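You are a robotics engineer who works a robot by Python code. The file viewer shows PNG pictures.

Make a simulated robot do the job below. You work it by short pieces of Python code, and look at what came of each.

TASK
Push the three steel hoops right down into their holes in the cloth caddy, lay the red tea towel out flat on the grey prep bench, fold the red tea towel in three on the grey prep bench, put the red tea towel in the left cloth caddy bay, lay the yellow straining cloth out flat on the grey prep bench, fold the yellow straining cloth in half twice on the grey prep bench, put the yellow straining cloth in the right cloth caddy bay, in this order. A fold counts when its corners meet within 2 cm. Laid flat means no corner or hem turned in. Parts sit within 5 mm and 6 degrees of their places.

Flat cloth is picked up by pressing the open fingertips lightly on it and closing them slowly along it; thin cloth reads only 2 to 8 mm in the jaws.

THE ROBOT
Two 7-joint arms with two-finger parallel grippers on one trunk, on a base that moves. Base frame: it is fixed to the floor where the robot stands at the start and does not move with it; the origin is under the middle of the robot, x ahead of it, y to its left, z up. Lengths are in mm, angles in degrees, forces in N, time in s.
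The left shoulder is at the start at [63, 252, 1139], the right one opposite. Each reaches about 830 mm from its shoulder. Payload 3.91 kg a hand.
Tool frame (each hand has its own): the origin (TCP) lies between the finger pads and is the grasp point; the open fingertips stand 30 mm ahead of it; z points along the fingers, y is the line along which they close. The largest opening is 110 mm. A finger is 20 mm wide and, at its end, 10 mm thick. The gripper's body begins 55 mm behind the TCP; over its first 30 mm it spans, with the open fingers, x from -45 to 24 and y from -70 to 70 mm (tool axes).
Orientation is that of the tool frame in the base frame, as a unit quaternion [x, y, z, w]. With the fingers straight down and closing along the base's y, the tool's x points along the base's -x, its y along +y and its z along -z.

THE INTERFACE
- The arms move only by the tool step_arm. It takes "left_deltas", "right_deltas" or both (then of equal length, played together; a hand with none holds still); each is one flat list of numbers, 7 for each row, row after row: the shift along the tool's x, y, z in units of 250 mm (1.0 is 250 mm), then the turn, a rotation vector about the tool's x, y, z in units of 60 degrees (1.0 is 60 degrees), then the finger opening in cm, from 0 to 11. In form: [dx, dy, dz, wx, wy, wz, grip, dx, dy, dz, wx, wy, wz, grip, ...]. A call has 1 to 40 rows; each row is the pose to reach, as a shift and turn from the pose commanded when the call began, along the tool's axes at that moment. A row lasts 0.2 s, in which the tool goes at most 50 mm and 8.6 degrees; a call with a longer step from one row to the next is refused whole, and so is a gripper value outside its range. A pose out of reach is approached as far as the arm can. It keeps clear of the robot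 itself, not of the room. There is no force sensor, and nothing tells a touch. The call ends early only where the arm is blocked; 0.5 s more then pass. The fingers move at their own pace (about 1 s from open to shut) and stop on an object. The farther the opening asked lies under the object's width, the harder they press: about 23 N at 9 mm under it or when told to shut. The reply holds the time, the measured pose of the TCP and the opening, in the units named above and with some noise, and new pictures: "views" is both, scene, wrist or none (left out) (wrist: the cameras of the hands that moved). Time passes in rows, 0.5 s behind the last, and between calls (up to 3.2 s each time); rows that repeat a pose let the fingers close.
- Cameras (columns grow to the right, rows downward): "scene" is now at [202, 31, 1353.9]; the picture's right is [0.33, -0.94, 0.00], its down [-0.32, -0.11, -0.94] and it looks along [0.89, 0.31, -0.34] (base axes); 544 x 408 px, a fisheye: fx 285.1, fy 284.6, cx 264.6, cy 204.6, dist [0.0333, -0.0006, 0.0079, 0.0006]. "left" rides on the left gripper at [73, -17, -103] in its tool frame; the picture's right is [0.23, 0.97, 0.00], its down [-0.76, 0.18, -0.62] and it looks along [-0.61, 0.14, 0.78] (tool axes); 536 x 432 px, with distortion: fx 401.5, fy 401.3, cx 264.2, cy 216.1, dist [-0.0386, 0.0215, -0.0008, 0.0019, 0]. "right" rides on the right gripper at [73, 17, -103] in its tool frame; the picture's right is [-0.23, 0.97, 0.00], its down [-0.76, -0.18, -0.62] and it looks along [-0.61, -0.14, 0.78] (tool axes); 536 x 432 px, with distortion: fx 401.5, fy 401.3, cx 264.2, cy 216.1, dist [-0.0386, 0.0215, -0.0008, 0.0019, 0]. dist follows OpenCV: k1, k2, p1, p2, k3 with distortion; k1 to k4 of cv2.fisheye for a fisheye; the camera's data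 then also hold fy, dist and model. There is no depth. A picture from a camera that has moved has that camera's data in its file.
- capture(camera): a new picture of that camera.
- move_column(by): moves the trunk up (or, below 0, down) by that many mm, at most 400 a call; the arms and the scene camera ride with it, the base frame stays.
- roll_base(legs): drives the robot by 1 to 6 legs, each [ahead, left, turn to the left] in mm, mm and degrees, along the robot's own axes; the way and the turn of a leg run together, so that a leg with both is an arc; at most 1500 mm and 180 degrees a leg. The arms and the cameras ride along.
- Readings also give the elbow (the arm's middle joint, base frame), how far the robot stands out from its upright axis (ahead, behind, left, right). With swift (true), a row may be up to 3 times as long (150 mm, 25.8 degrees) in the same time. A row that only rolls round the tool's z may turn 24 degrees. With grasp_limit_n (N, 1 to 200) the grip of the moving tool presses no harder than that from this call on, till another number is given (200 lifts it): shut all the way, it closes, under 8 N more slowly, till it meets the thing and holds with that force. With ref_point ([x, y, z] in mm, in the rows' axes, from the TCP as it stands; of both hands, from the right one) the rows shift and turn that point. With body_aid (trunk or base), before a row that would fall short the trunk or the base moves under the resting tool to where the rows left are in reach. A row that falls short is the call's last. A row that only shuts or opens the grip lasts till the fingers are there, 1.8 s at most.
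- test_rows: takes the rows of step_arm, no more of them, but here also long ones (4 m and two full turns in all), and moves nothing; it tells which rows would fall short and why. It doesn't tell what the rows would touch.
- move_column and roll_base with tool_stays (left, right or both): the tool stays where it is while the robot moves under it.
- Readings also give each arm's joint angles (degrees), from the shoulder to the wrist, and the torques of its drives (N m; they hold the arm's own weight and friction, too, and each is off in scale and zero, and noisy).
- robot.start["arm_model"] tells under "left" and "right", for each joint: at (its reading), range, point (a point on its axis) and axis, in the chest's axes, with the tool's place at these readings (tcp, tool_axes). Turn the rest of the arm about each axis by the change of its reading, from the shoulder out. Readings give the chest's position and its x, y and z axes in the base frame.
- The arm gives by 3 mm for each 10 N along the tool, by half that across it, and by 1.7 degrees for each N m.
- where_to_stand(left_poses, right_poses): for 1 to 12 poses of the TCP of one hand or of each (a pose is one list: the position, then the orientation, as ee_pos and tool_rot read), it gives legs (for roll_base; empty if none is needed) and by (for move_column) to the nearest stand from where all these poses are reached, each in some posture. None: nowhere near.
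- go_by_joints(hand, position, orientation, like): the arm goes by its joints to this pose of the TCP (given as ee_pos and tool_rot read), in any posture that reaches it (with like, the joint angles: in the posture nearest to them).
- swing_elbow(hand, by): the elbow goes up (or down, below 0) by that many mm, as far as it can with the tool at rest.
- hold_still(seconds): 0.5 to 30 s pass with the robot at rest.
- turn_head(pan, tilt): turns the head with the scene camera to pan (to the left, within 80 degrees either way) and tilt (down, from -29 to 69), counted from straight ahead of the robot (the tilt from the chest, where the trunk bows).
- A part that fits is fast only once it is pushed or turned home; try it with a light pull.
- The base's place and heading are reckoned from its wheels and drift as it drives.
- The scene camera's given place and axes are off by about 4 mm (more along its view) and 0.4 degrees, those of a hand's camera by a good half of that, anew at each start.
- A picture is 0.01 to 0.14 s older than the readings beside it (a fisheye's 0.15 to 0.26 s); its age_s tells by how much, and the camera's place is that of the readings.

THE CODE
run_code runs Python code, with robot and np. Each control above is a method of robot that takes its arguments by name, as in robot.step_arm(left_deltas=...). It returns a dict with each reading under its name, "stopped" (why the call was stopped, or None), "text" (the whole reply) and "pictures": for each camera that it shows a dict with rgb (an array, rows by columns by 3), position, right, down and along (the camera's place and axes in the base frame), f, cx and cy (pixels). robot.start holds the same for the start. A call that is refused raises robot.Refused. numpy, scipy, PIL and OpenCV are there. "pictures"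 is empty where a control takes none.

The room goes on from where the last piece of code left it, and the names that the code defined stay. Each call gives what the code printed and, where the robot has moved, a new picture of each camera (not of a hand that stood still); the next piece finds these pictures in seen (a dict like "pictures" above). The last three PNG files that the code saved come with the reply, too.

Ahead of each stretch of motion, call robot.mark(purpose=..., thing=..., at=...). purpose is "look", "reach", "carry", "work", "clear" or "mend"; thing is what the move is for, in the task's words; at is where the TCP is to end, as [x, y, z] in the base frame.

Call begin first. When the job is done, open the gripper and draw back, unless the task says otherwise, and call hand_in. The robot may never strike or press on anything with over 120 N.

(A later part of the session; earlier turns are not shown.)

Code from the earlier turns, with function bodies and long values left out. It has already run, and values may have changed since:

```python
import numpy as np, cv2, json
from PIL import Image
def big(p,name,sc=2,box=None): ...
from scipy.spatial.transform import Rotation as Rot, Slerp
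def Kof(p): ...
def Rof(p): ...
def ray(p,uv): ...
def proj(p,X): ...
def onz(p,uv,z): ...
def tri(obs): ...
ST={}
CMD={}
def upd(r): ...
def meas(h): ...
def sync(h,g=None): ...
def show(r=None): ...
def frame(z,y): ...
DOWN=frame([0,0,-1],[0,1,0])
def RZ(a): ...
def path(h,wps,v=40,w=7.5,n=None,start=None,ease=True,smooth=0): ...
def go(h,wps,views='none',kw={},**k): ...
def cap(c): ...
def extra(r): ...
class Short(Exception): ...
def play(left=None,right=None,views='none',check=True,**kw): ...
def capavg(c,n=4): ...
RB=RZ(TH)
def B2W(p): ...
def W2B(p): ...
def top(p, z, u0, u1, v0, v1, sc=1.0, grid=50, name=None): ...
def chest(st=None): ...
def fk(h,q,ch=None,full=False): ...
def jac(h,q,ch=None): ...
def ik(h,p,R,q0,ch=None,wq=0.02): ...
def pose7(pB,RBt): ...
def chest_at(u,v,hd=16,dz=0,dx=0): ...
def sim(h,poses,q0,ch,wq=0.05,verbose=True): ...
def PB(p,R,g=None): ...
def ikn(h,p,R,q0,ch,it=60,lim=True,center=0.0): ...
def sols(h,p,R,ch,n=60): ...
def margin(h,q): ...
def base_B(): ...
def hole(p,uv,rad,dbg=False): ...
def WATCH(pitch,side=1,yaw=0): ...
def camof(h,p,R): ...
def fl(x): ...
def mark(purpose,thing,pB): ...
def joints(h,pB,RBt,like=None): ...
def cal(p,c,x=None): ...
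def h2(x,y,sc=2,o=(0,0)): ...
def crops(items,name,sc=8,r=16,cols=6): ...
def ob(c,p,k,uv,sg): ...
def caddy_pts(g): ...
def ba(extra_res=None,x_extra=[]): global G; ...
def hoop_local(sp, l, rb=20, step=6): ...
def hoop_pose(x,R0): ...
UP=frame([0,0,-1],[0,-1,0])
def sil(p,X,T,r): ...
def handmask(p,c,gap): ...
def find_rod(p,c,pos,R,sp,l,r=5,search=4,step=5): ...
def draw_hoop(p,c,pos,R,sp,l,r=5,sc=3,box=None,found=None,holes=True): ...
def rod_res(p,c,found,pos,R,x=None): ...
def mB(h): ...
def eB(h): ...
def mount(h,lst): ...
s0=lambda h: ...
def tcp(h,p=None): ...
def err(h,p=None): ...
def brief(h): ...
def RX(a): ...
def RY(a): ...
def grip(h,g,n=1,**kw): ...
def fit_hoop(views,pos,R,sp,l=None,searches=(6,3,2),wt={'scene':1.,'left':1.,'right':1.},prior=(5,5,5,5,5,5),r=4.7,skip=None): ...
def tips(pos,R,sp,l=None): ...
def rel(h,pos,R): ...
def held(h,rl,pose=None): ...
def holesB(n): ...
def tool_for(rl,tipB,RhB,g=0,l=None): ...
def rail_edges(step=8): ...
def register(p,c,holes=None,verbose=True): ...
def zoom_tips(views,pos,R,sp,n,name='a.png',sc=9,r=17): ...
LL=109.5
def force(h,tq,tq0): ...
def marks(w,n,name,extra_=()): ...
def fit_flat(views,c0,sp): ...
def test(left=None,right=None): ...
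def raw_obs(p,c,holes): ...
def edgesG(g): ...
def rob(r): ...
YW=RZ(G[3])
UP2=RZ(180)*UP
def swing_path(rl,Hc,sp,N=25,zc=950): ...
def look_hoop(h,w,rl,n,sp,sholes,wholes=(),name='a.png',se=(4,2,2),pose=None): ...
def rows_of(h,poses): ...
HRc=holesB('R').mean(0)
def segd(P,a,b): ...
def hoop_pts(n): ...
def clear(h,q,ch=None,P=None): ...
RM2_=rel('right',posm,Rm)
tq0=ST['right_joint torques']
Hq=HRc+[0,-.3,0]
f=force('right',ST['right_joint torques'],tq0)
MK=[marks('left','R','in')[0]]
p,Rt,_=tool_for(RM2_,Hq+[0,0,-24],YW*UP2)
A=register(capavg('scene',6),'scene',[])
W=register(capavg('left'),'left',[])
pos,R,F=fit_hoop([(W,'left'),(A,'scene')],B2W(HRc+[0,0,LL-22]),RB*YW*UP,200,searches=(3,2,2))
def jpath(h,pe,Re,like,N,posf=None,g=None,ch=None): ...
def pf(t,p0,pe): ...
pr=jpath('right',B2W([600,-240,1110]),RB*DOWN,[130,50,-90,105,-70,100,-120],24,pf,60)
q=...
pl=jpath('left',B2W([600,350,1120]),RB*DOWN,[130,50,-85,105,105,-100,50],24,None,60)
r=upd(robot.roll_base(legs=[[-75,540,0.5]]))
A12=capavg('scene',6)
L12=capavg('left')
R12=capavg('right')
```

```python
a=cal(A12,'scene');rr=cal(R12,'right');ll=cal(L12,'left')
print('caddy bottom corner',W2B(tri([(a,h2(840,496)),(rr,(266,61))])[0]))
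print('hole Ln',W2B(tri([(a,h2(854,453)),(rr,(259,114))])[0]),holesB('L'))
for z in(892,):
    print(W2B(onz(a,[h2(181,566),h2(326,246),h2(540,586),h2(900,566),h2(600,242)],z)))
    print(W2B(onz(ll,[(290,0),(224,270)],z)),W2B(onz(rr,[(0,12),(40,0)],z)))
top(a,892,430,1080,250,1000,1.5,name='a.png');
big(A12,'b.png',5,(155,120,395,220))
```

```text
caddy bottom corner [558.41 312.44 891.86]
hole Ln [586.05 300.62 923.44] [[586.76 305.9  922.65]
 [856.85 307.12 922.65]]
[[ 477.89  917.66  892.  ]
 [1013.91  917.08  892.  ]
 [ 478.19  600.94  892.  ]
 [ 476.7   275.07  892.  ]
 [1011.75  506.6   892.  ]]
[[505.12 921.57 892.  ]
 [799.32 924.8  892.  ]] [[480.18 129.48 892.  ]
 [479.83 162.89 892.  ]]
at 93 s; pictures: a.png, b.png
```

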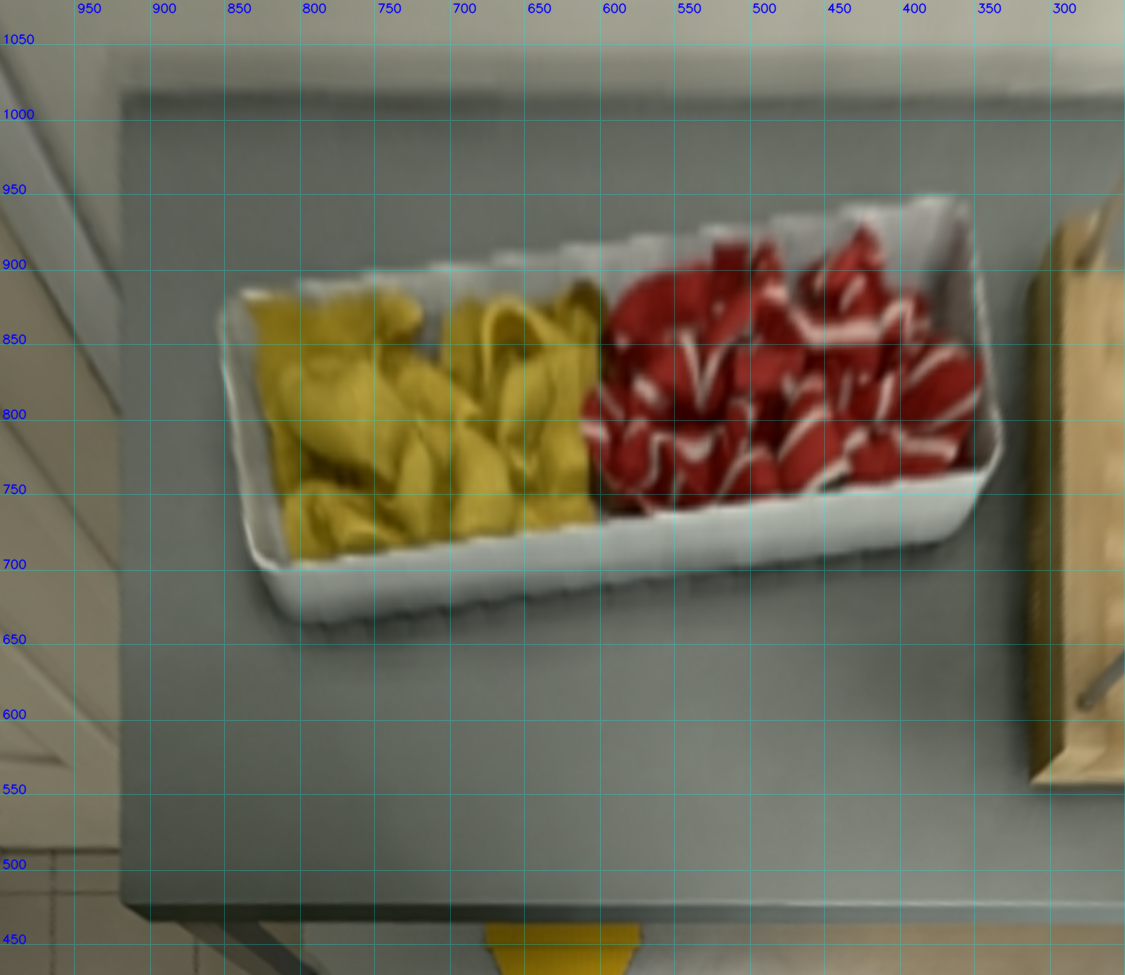

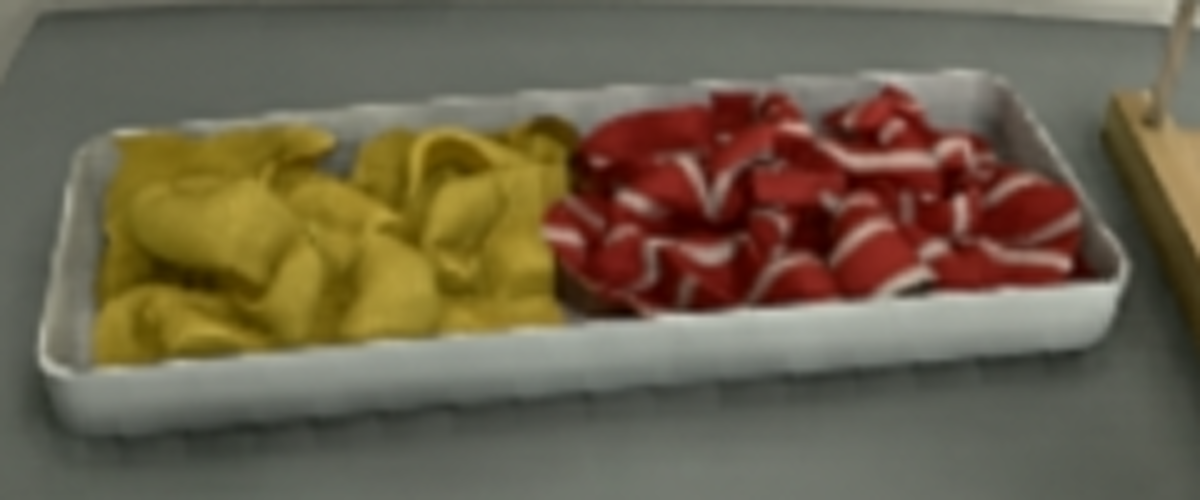

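```python
mark('reach','red tea towel',[690,480,1085])
go('right',[PB([690,480,1085],RZ(8)*DOWN,110)],v=35)
R13=capavg('right');big(R13,'a.png',3,(60,20,480,290))
top(cal(R13,'right'),925,690,920,330,640,3.2,name='b.png');
```

```text
at 95 s; pictures: scene, right, a.png, b.png
```

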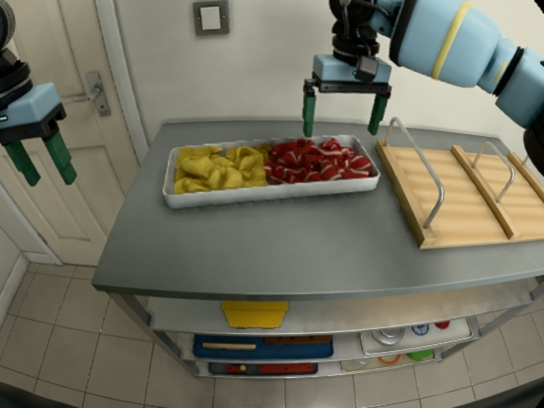

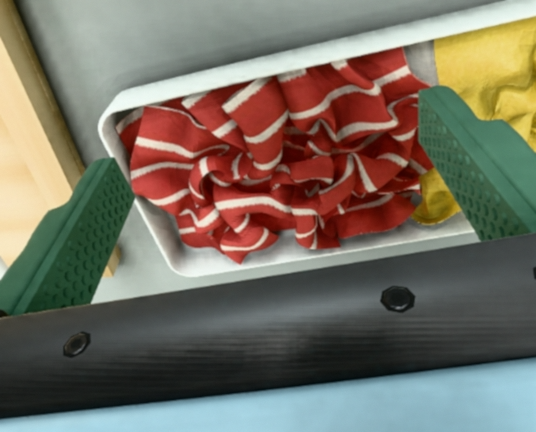

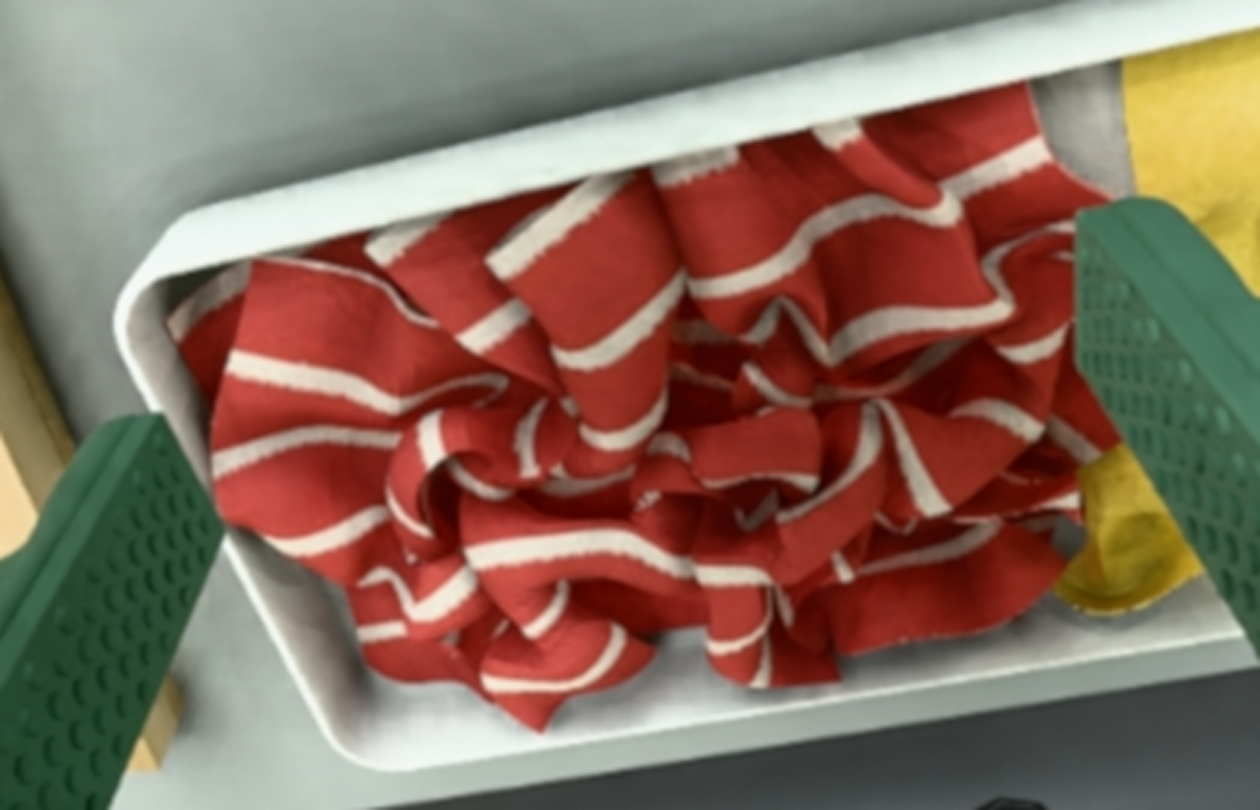

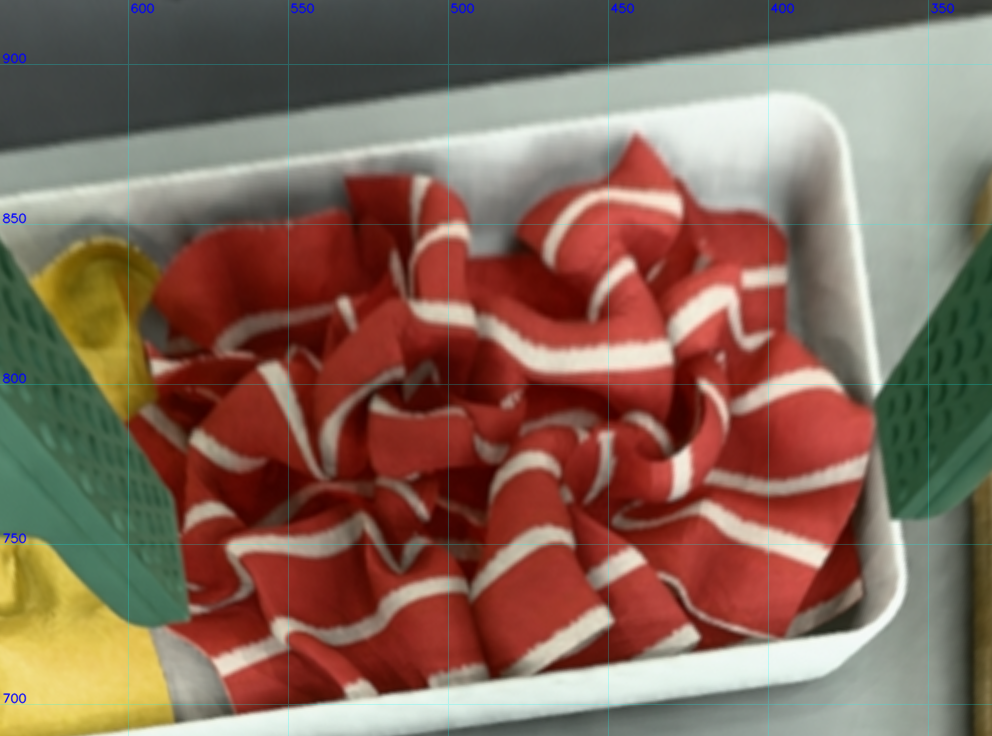

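```python
mark('reach','red tea towel',[770,480,1085])
r=upd(robot.roll_base(legs=[[85,0,0]]));print(extra(r));sync('left');sync('right');print(base_B())
R14=capavg('right');A14=capavg('scene')
pl=path('left',[PB([745,700,1090],RZ(-35)*DOWN,110)],v=40)
pr=path('right',[PB([775,430,1060],RZ(8)*DOWN,110)],v=25)
play(left=pl,right=pr);show()
R15=capavg('right');L15=capavg('left')
top(cal(R15,'right'),915,720,920,330,640,3.6,name='a.png');
top(cal(L15,'left'),915,660,920,480,840,3.2,name='b.png');
top(cal(R14,'right'),915,720,920,330,640,3.6,name='c.png');
```

```text
[]
(array([158.76, 607.37]), 16.1)
left [ 522.8  879.4 1089.9] z [0.002, -0.0, -1.0] y [0.324, 0.946, 0.0] gap 109.8 err [-0.39  1.17 -0.1 ] rerr 0.2
   q [128.9, 16.2, -86.7, 68.4, 99.0, -100.8, 18.5] tq [29.56, -1.17, 6.31, -0.36, 0.07, -0.03, -0.07] elb [266.0, 1038.7, 1215.2]
right [ 628.6  627.6 1058.9] z [0.0, 0.0, -1.0] y [-0.407, 0.913, 0.0] gap 109.6 err [ 2.15  0.64 -1.1 ] rerr 0.0
   q [129.2, 24.4, -94.4, 66.6, -79.5, 95.7, -145.8] tq [23.13, 0.16, 6.99, -1.23, 0.03, 0.02, 0.05] elb [441.0, 379.8, 1216.7]
t 99.0 stopped None base [-14.6, 627.7, 16.1] chest [28.5, 640.6, 1153.8] trunk [-405.0, 109.0] out [668.0, 288.0, 386.0, 433.0]
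at 99 s; pictures: scene, right, left, a.png, b.png, c.png
```

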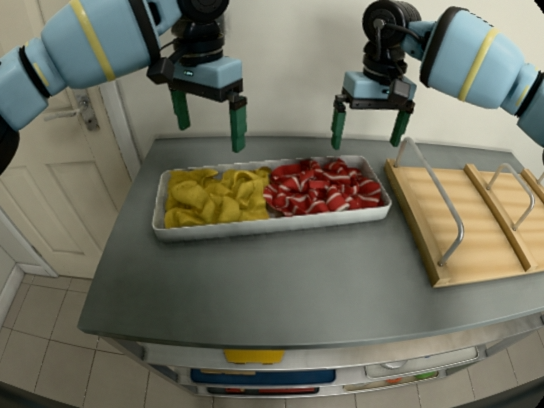

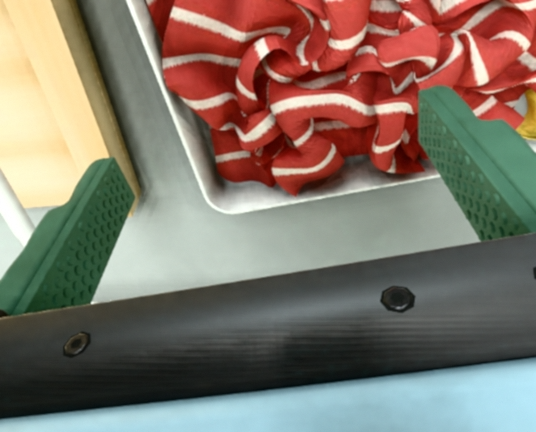

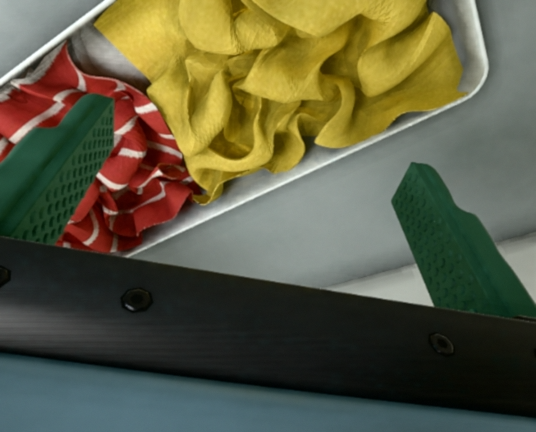

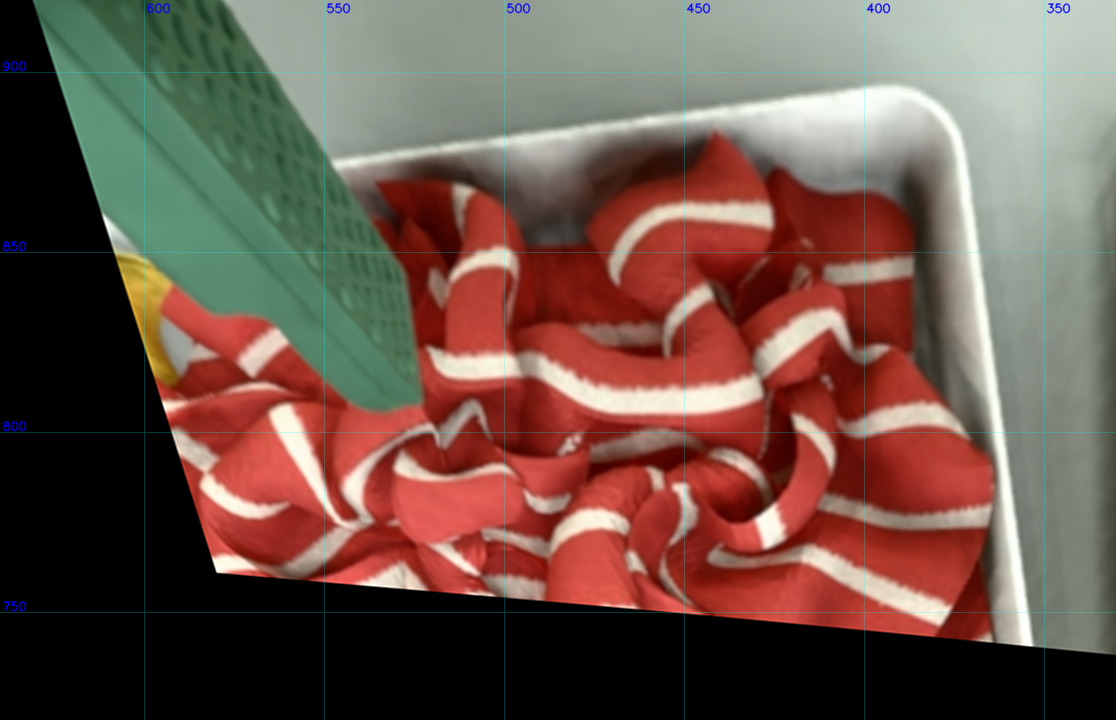

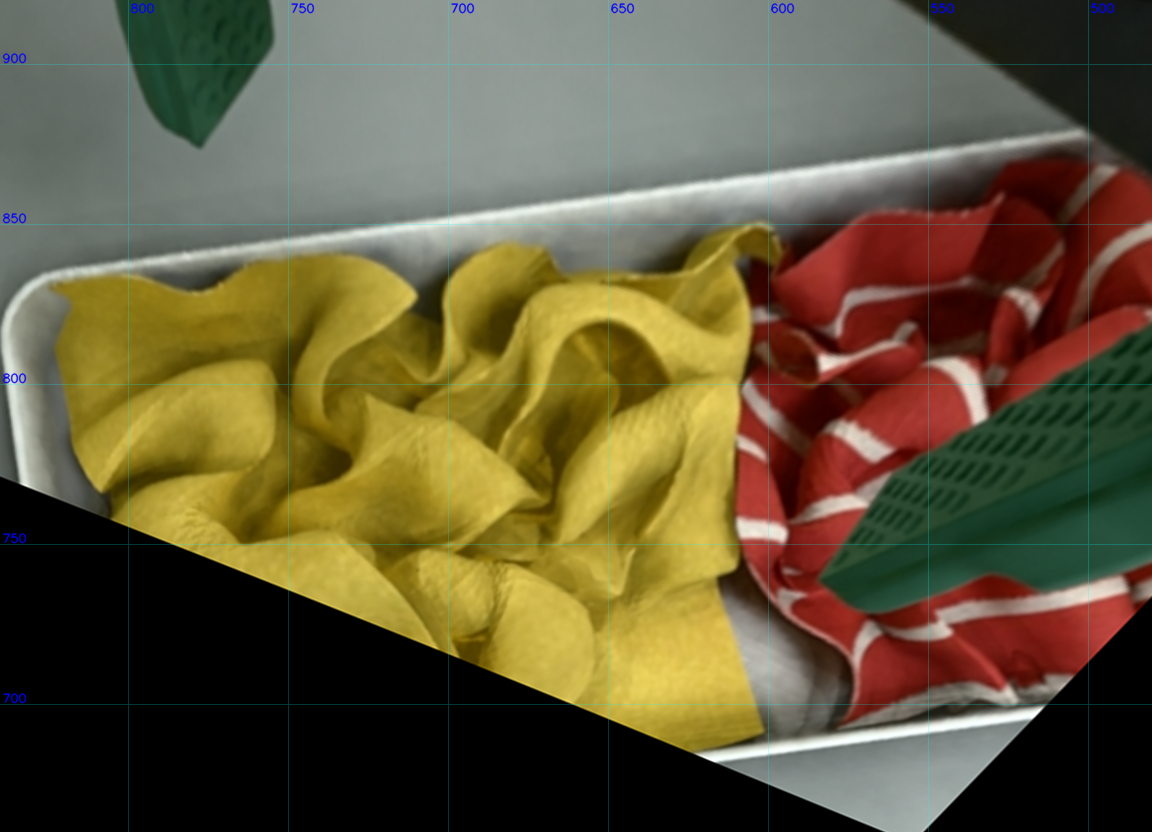

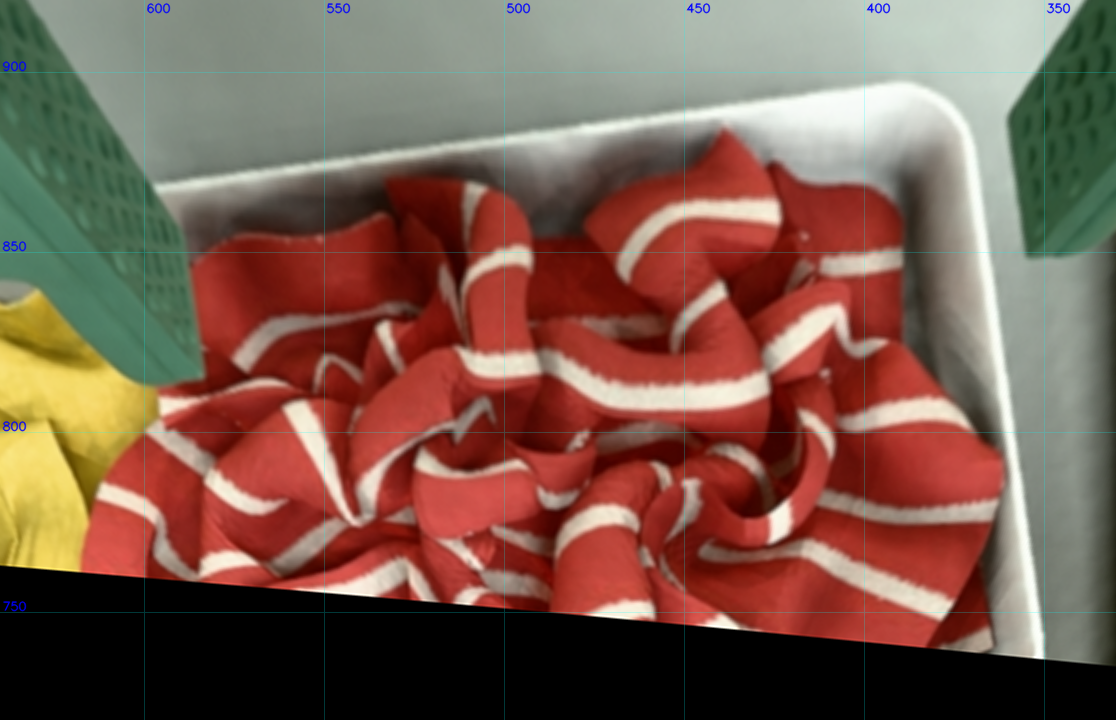

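```python
def gam(im,g=.65): return (255*(im/255.)**g).astype(np.uint8)
big(gam(L15['rgb']),'a.png',8,(90,130,230,260))
def sweep(views,u0,u1,v0,v1,z0=893,z1=965,sc=2.,dz=1.5,win=9):
    zs=np.arange(z0,z1,dz);C=[];I0=[]
    for z in zs:
        ims=[];ms=[]
        for p,c in views:
            q=dict(cal(p,c));ims.append(top(q,z,u0,u1,v0,v1,sc,grid=0).astype(np.float32))
            q['rgb']=np.repeat((~handmask(p,c,0))[...,None].astype(np.uint8)*255,3,2);ms.append(top(q,z,u0,u1,v0,v1,sc,grid=0)[...,0]>250)
        fs=[]
        for im in ims:
            g=np.log(im+20);g=g-cv2.GaussianBlur(g,(0,0),10);fs.append(g)
        num=0;den=0
        for i in range(len(fs)):
            for j in range(i):
                m=(ms[i]&ms[j]).astype(np.float32);b=lambda x:cv2.GaussianBlur(x*m,(0,0),win/2)
                n=b((fs[i]*fs[j]).sum(2))/np.sqrt(b((fs[i]**2).sum(2))*b((fs[j]**2).sum(2))+1e-7);w=b(np.ones_like(m))
                num=num+n*w;den=den+w
        C.append(num/(den+.3));I0.append(ims[0])
    C=np.array(C);k=C.argmax(0);ii,jj=np.indices(k.shape)
    return zs[k],C.max(0),np.array(I0)[k,ii,jj].astype(np.uint8)
def show_h(Z,conf,I,u0,u1,v0,v1,sc,name,step=15,up=2):
    im=cv2.resize(I,None,fx=up,fy=up,interpolation=cv2.INTER_CUBIC);im=gam(im,.8).copy()
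    for u in np.arange(np.ceil(u0/step)*step,u1,step):
        for v in np.arange(np.ceil(v0/step)*step,v1,step):
            i,j=int((u1-u)*sc),int((v1-v)*sc)
            if i<Z.shape[0] and j<Z.shape[1] and conf[i,j]>.5: cv2.putText(im,'%d'%(Z[i,j]-892),(j*up-8,i*up+4),0,.4,(0,0,160),1,cv2.LINE_AA)
    for u in np.arange(np.ceil(u0/30)*30,u1,30): cv2.putText(im,'u%d'%u,(0,int((u1-u)*sc*up)+4),0,.4,(0,90,0),1,cv2.LINE_AA)
    for v in np.arange(np.ceil(v0/30)*30,v1,30): cv2.putText(im,'v%d'%v,(int((v1-v)*sc*up)-14,10),0,.4,(0,90,0),1,cv2.LINE_AA)
    Image.fromarray(im).save(name)
bx=(690,900,350,640)
Z,cf,I=sweep([(R14,'right'),(R15,'right'),(R13,'right'),(L15,'left')],*bx)
show_h(Z,cf,I,*bx,2.,'b.png')
```

```text
at 99 s; pictures: a.png, b.png
```

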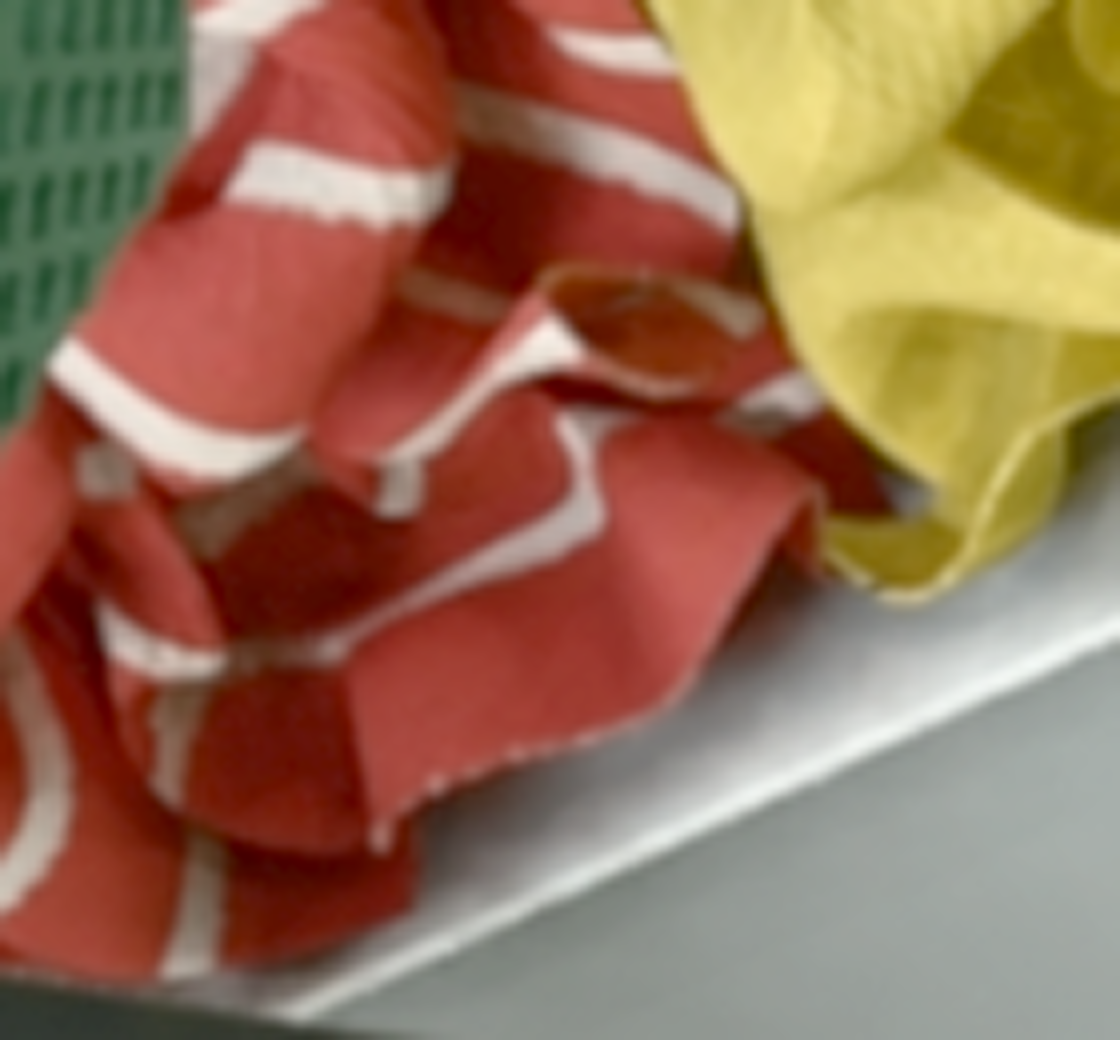

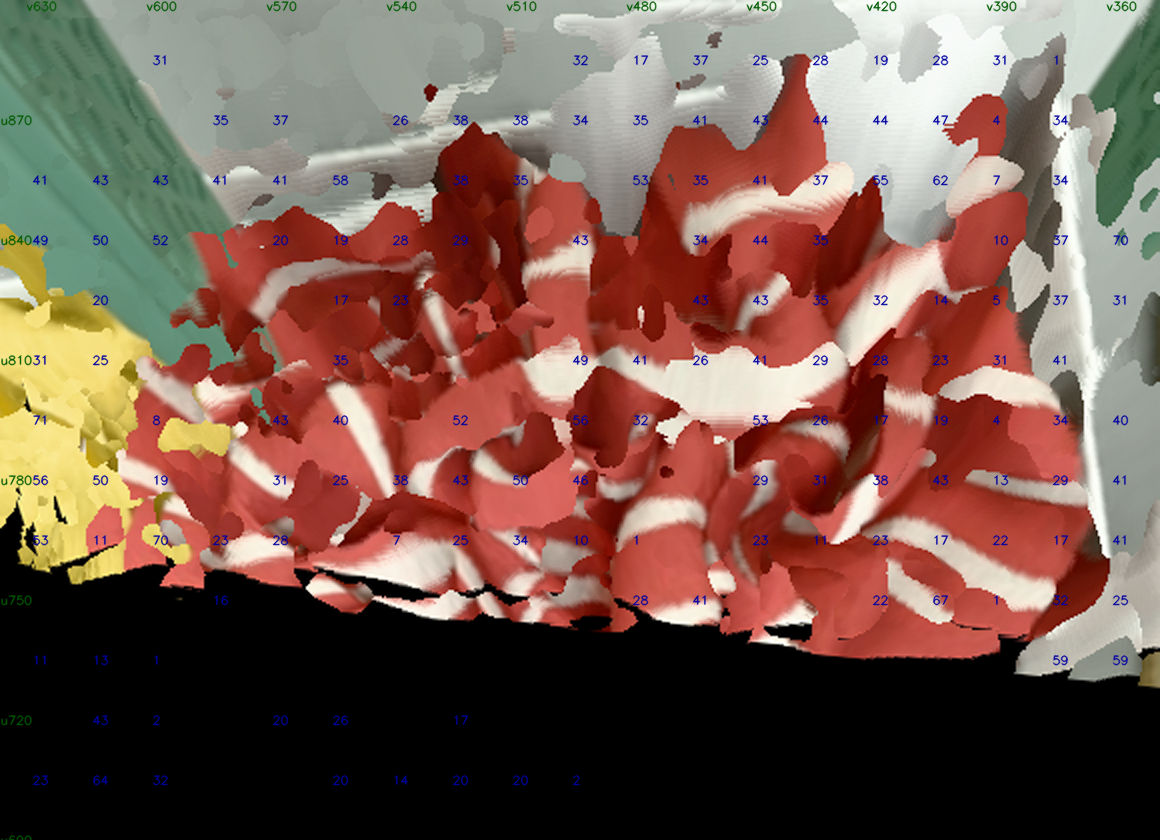

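```python
def T3(*obs):
    o=[(cal(p,c),proj(cal(p,c),B2W(x))) for p,c,x in obs];X,e=tri(o);return W2B(X),np.abs(e).max()
def tp(x,y,u1,v1,sc,z): return [u1-(y+.5)/sc,v1-(x+.5)/sc,z]
r15=lambda x,y:(R15,'right',tp(x,y,920,640,3.6,915));r14=lambda x,y:(R14,'right',tp(x,y,920,640,3.6,915));r13=lambda x,y:(R13,'right',tp(x,y,920,640,3.2,925));l15=lambda x,y:(L15,'left',tp(x,y,920,840,3.2,915))
print('stripe end',T3(r15(912,266),r14(903,258),r13(786,275)))
print('corner',T3(r15(908,212),r14(898,204),r13(782,226)))
print('apex',T3(r15(778,168),r14(773,162),r13(680,178)))
print('stripe in',T3(r15(824,274),r14(820,266),r13(742,279)))
print('tip',T3(r15(716,131),r14(724,127),r13(637,133)))
print('rim corner',T3(r15(940,103),r14(945,100),r13(828,108)))
print('loop',T3(r15(838,310),r14(838,306),r13(735,288)))
top(cal(R15,'right'),897,800,920,340,470,8,grid=10,name='a.png');
top(cal(R15,'right'),932,800,920,340,470,8,grid=10,name='b.png');
```

```text
stripe end (array([857.58, 383.1 , 896.39]), np.float64(1.0))
corner (array([872.83, 384.93, 897.97]), np.float64(1.1))
apex (array([877.21, 423.95, 910.65]), np.float64(1.1))
stripe in (array([846.29, 408.38, 910.76]), np.float64(5.6))
tip (array([875.92, 440.91, 926.89]), np.float64(1.2))
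rim corner (array([883.24, 381.88, 927.01]), np.float64(1.1))
loop (array([830.94, 408.88, 922.47]), np.float64(1.6))
at 99 s; pictures: a.png, b.png
```

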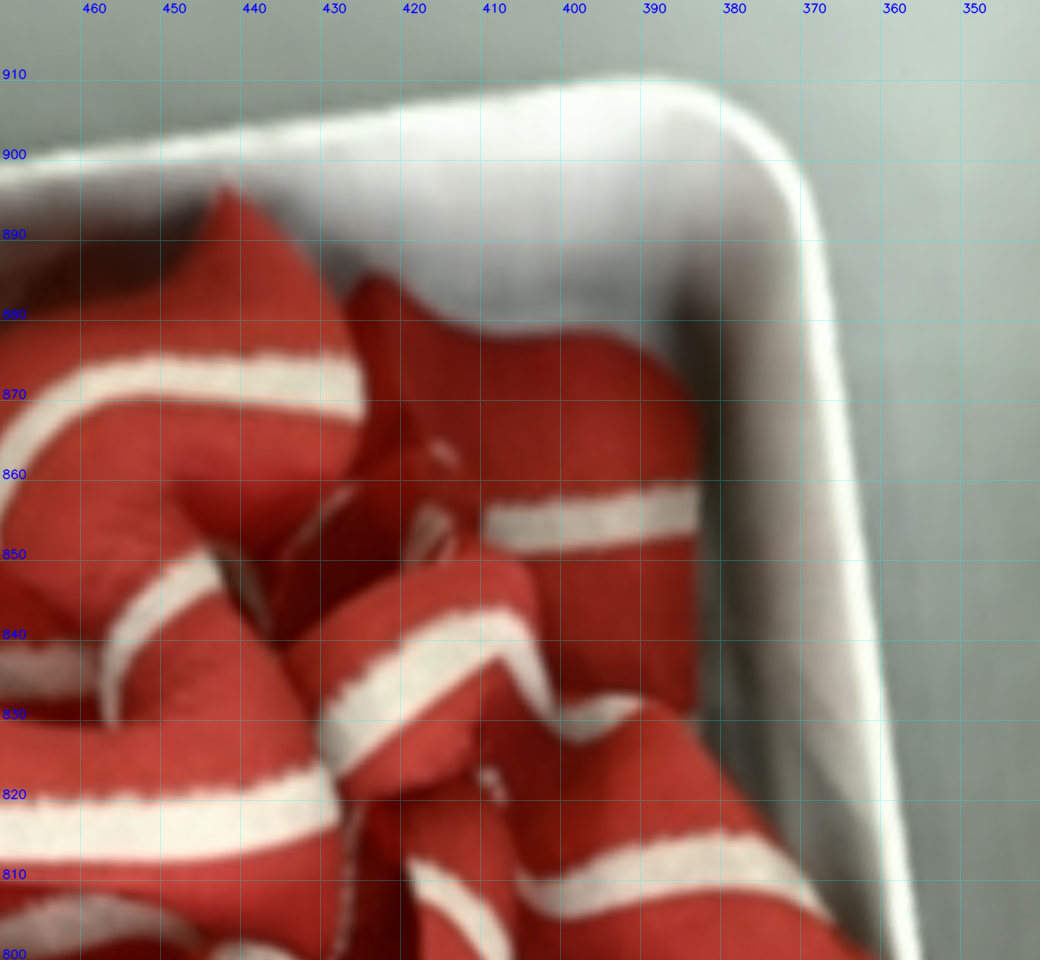

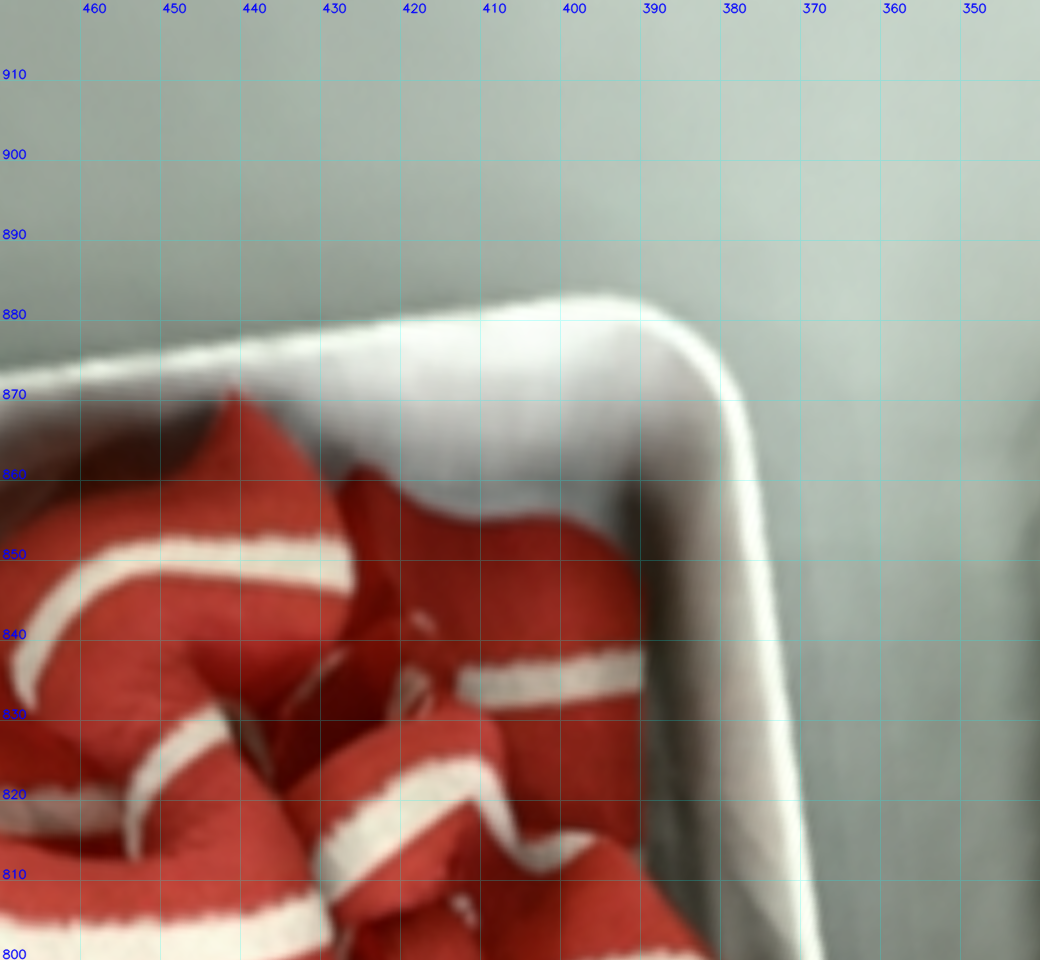

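```python
print('stripe end NL',T3(l15(858,655),r13(217,668)))
print('edge kink',T3(l15(845,640),r13(205,655)))
print('stripe bend',T3(l15(948,632),r13(280,628)))
print('edge stripe',T3(l15(1012,697),r13(362,692)))
big(gam(L15['rgb']),'a.png',8,(0,0,140,130))
big(gam(R13['rgb']),'b.png',8,(310,15,450,135))
top(cal(L15,'left'),900,660,780,500,650,7,grid=10,name='c.png');
```

```text
stripe end NL (array([714.05, 573.98, 918.64]), np.float64(1.0))
edge kink (array([718.53, 577.9 , 918.34]), np.float64(1.3))
stripe bend (array([721.19, 551.72, 928.09]), np.float64(1.7))
edge stripe (array([703.04, 527.56, 921.5 ]), np.float64(2.7))
at 99 s; pictures: a.png, b.png, c.png
```

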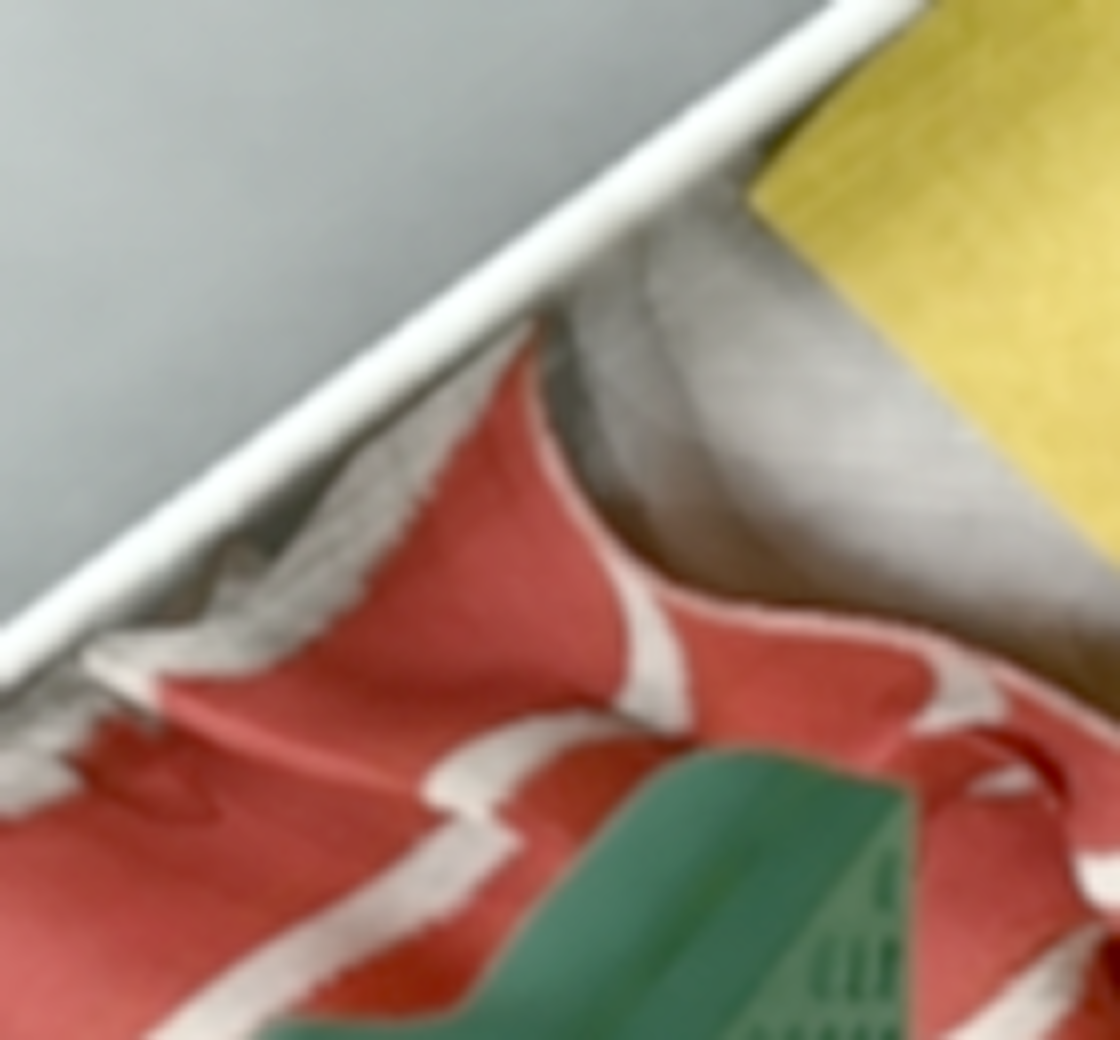

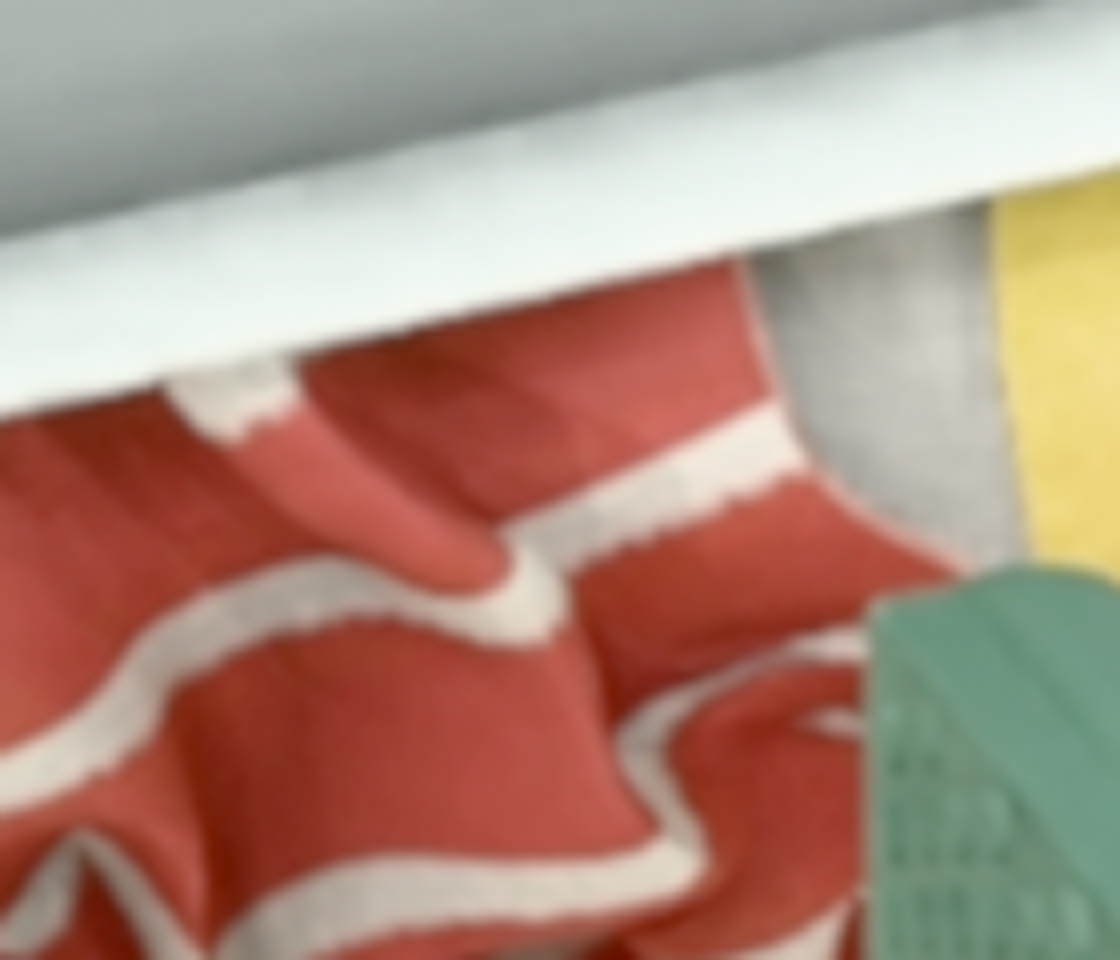

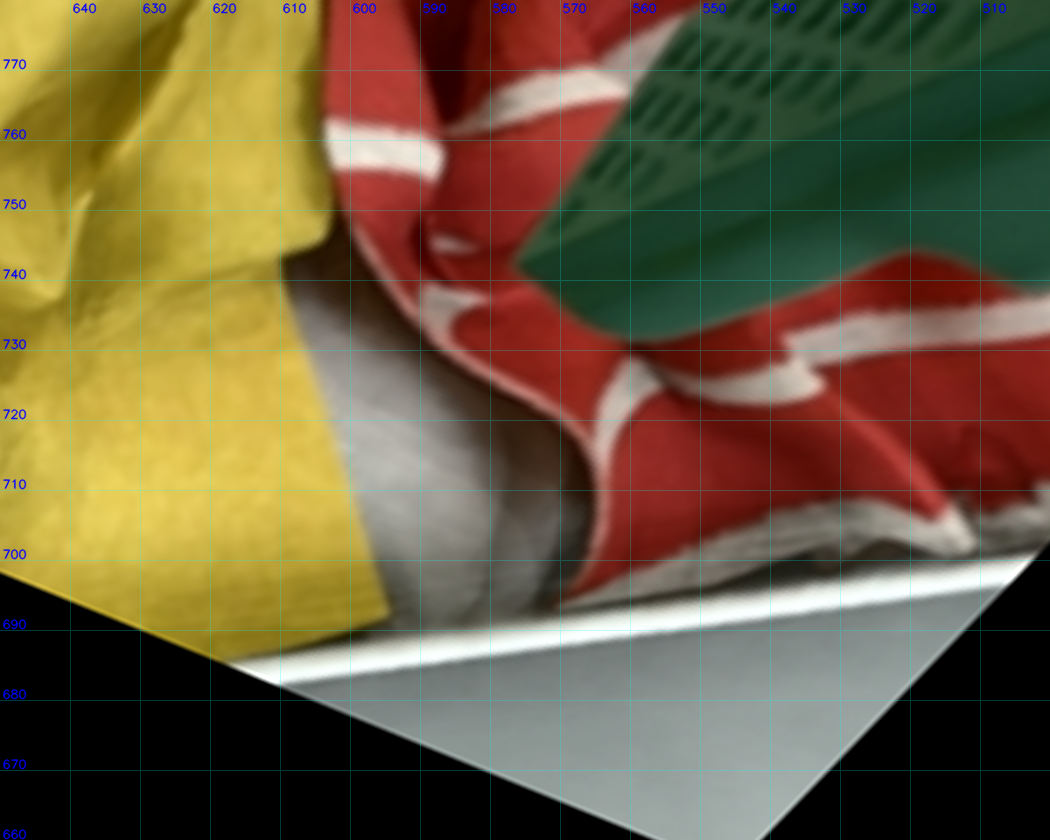

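```python
ZT=892.
mark('reach','red tea towel',[708,567,926])
GL=RZ(7)*DOWN
pl=path('left',[PB([715,590,1030],RZ(-2)*DOWN,50),PB([708.5,567,975],GL,34)],v=30,smooth=1)
pr=path('right',[PB([690,385,1085],RZ(15)*DOWN,110)],n=len(pl)-1)
play(left=pl,right=pr);show()
L16=capavg('left');R16=capavg('right')
def draw_fingers(p,c,pose,sc=2,box=None,g=None):
    q=cal(p,c);im=p['rgb'];box=box or (0,0,im.shape[1],im.shape[0])
    im=cv2.resize(gam(im[box[1]:box[3],box[0]:box[2]],.8),None,fx=sc,fy=sc,interpolation=cv2.INTER_CUBIC)
    for t,R,g in (pose if isinstance(pose,list) else [pose]):
        for sg in(-1,1):
            X=R.apply([[10,sg*g/2,30],[-10,sg*g/2,30],[-10,sg*(g/2+10),30],[10,sg*(g/2+10),30]])+t
            uv=((proj(q,X)-box[:2]+.5)*sc-.5).round().astype(np.int32);cv2.polylines(im,[uv],True,(0,0,255),1,cv2.LINE_AA)
    return im
def sv(im,name): Image.fromarray(im).save(name)
sv(draw_fingers(L16,'left',PB([708.5,567,926],GL,34),3,(100,0,440,260)),'a.png')
top(cal(R16,'right'),905,690,900,340,600,4,name='b.png');
```

```text
left [526.8 740.2 974.4] z [-0.005, -0.003, -1.0] y [-0.394, 0.919, -0.001] gap 34.0 err [ 2.03 -0.12 -0.6 ] rerr 0.4
   q [121.7, 0.5, -94.0, 66.0, 96.6, -88.7, 72.2] tq [29.17, -0.17, 6.24, -0.4, 0.0, -0.05, 0.1] elb [303.4, 953.4, 1169.0]
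right [ 557.5  559.2 1083.4] z [0.002, -0.001, -1.0] y [-0.518, 0.855, -0.002] gap 109.6 err [ 0.35 -1.08 -1.6 ] rerr 0.3
   q [134.1, 40.8, -92.5, 92.7, -76.3, 98.3, -142.6] tq [19.05, -1.68, 7.54, -1.88, 0.08, 0.06, 0.02] elb [418.4, 289.3, 1222.9]
t 101.1 stopped None base [-14.6, 627.6, 16.1] chest [29.5, 641.0, 1149.2] trunk [-405.0, 109.0] out [600.0, 289.0, 308.0, 516.0]
at 101 s; pictures: scene, right, left, a.png, b.png
```

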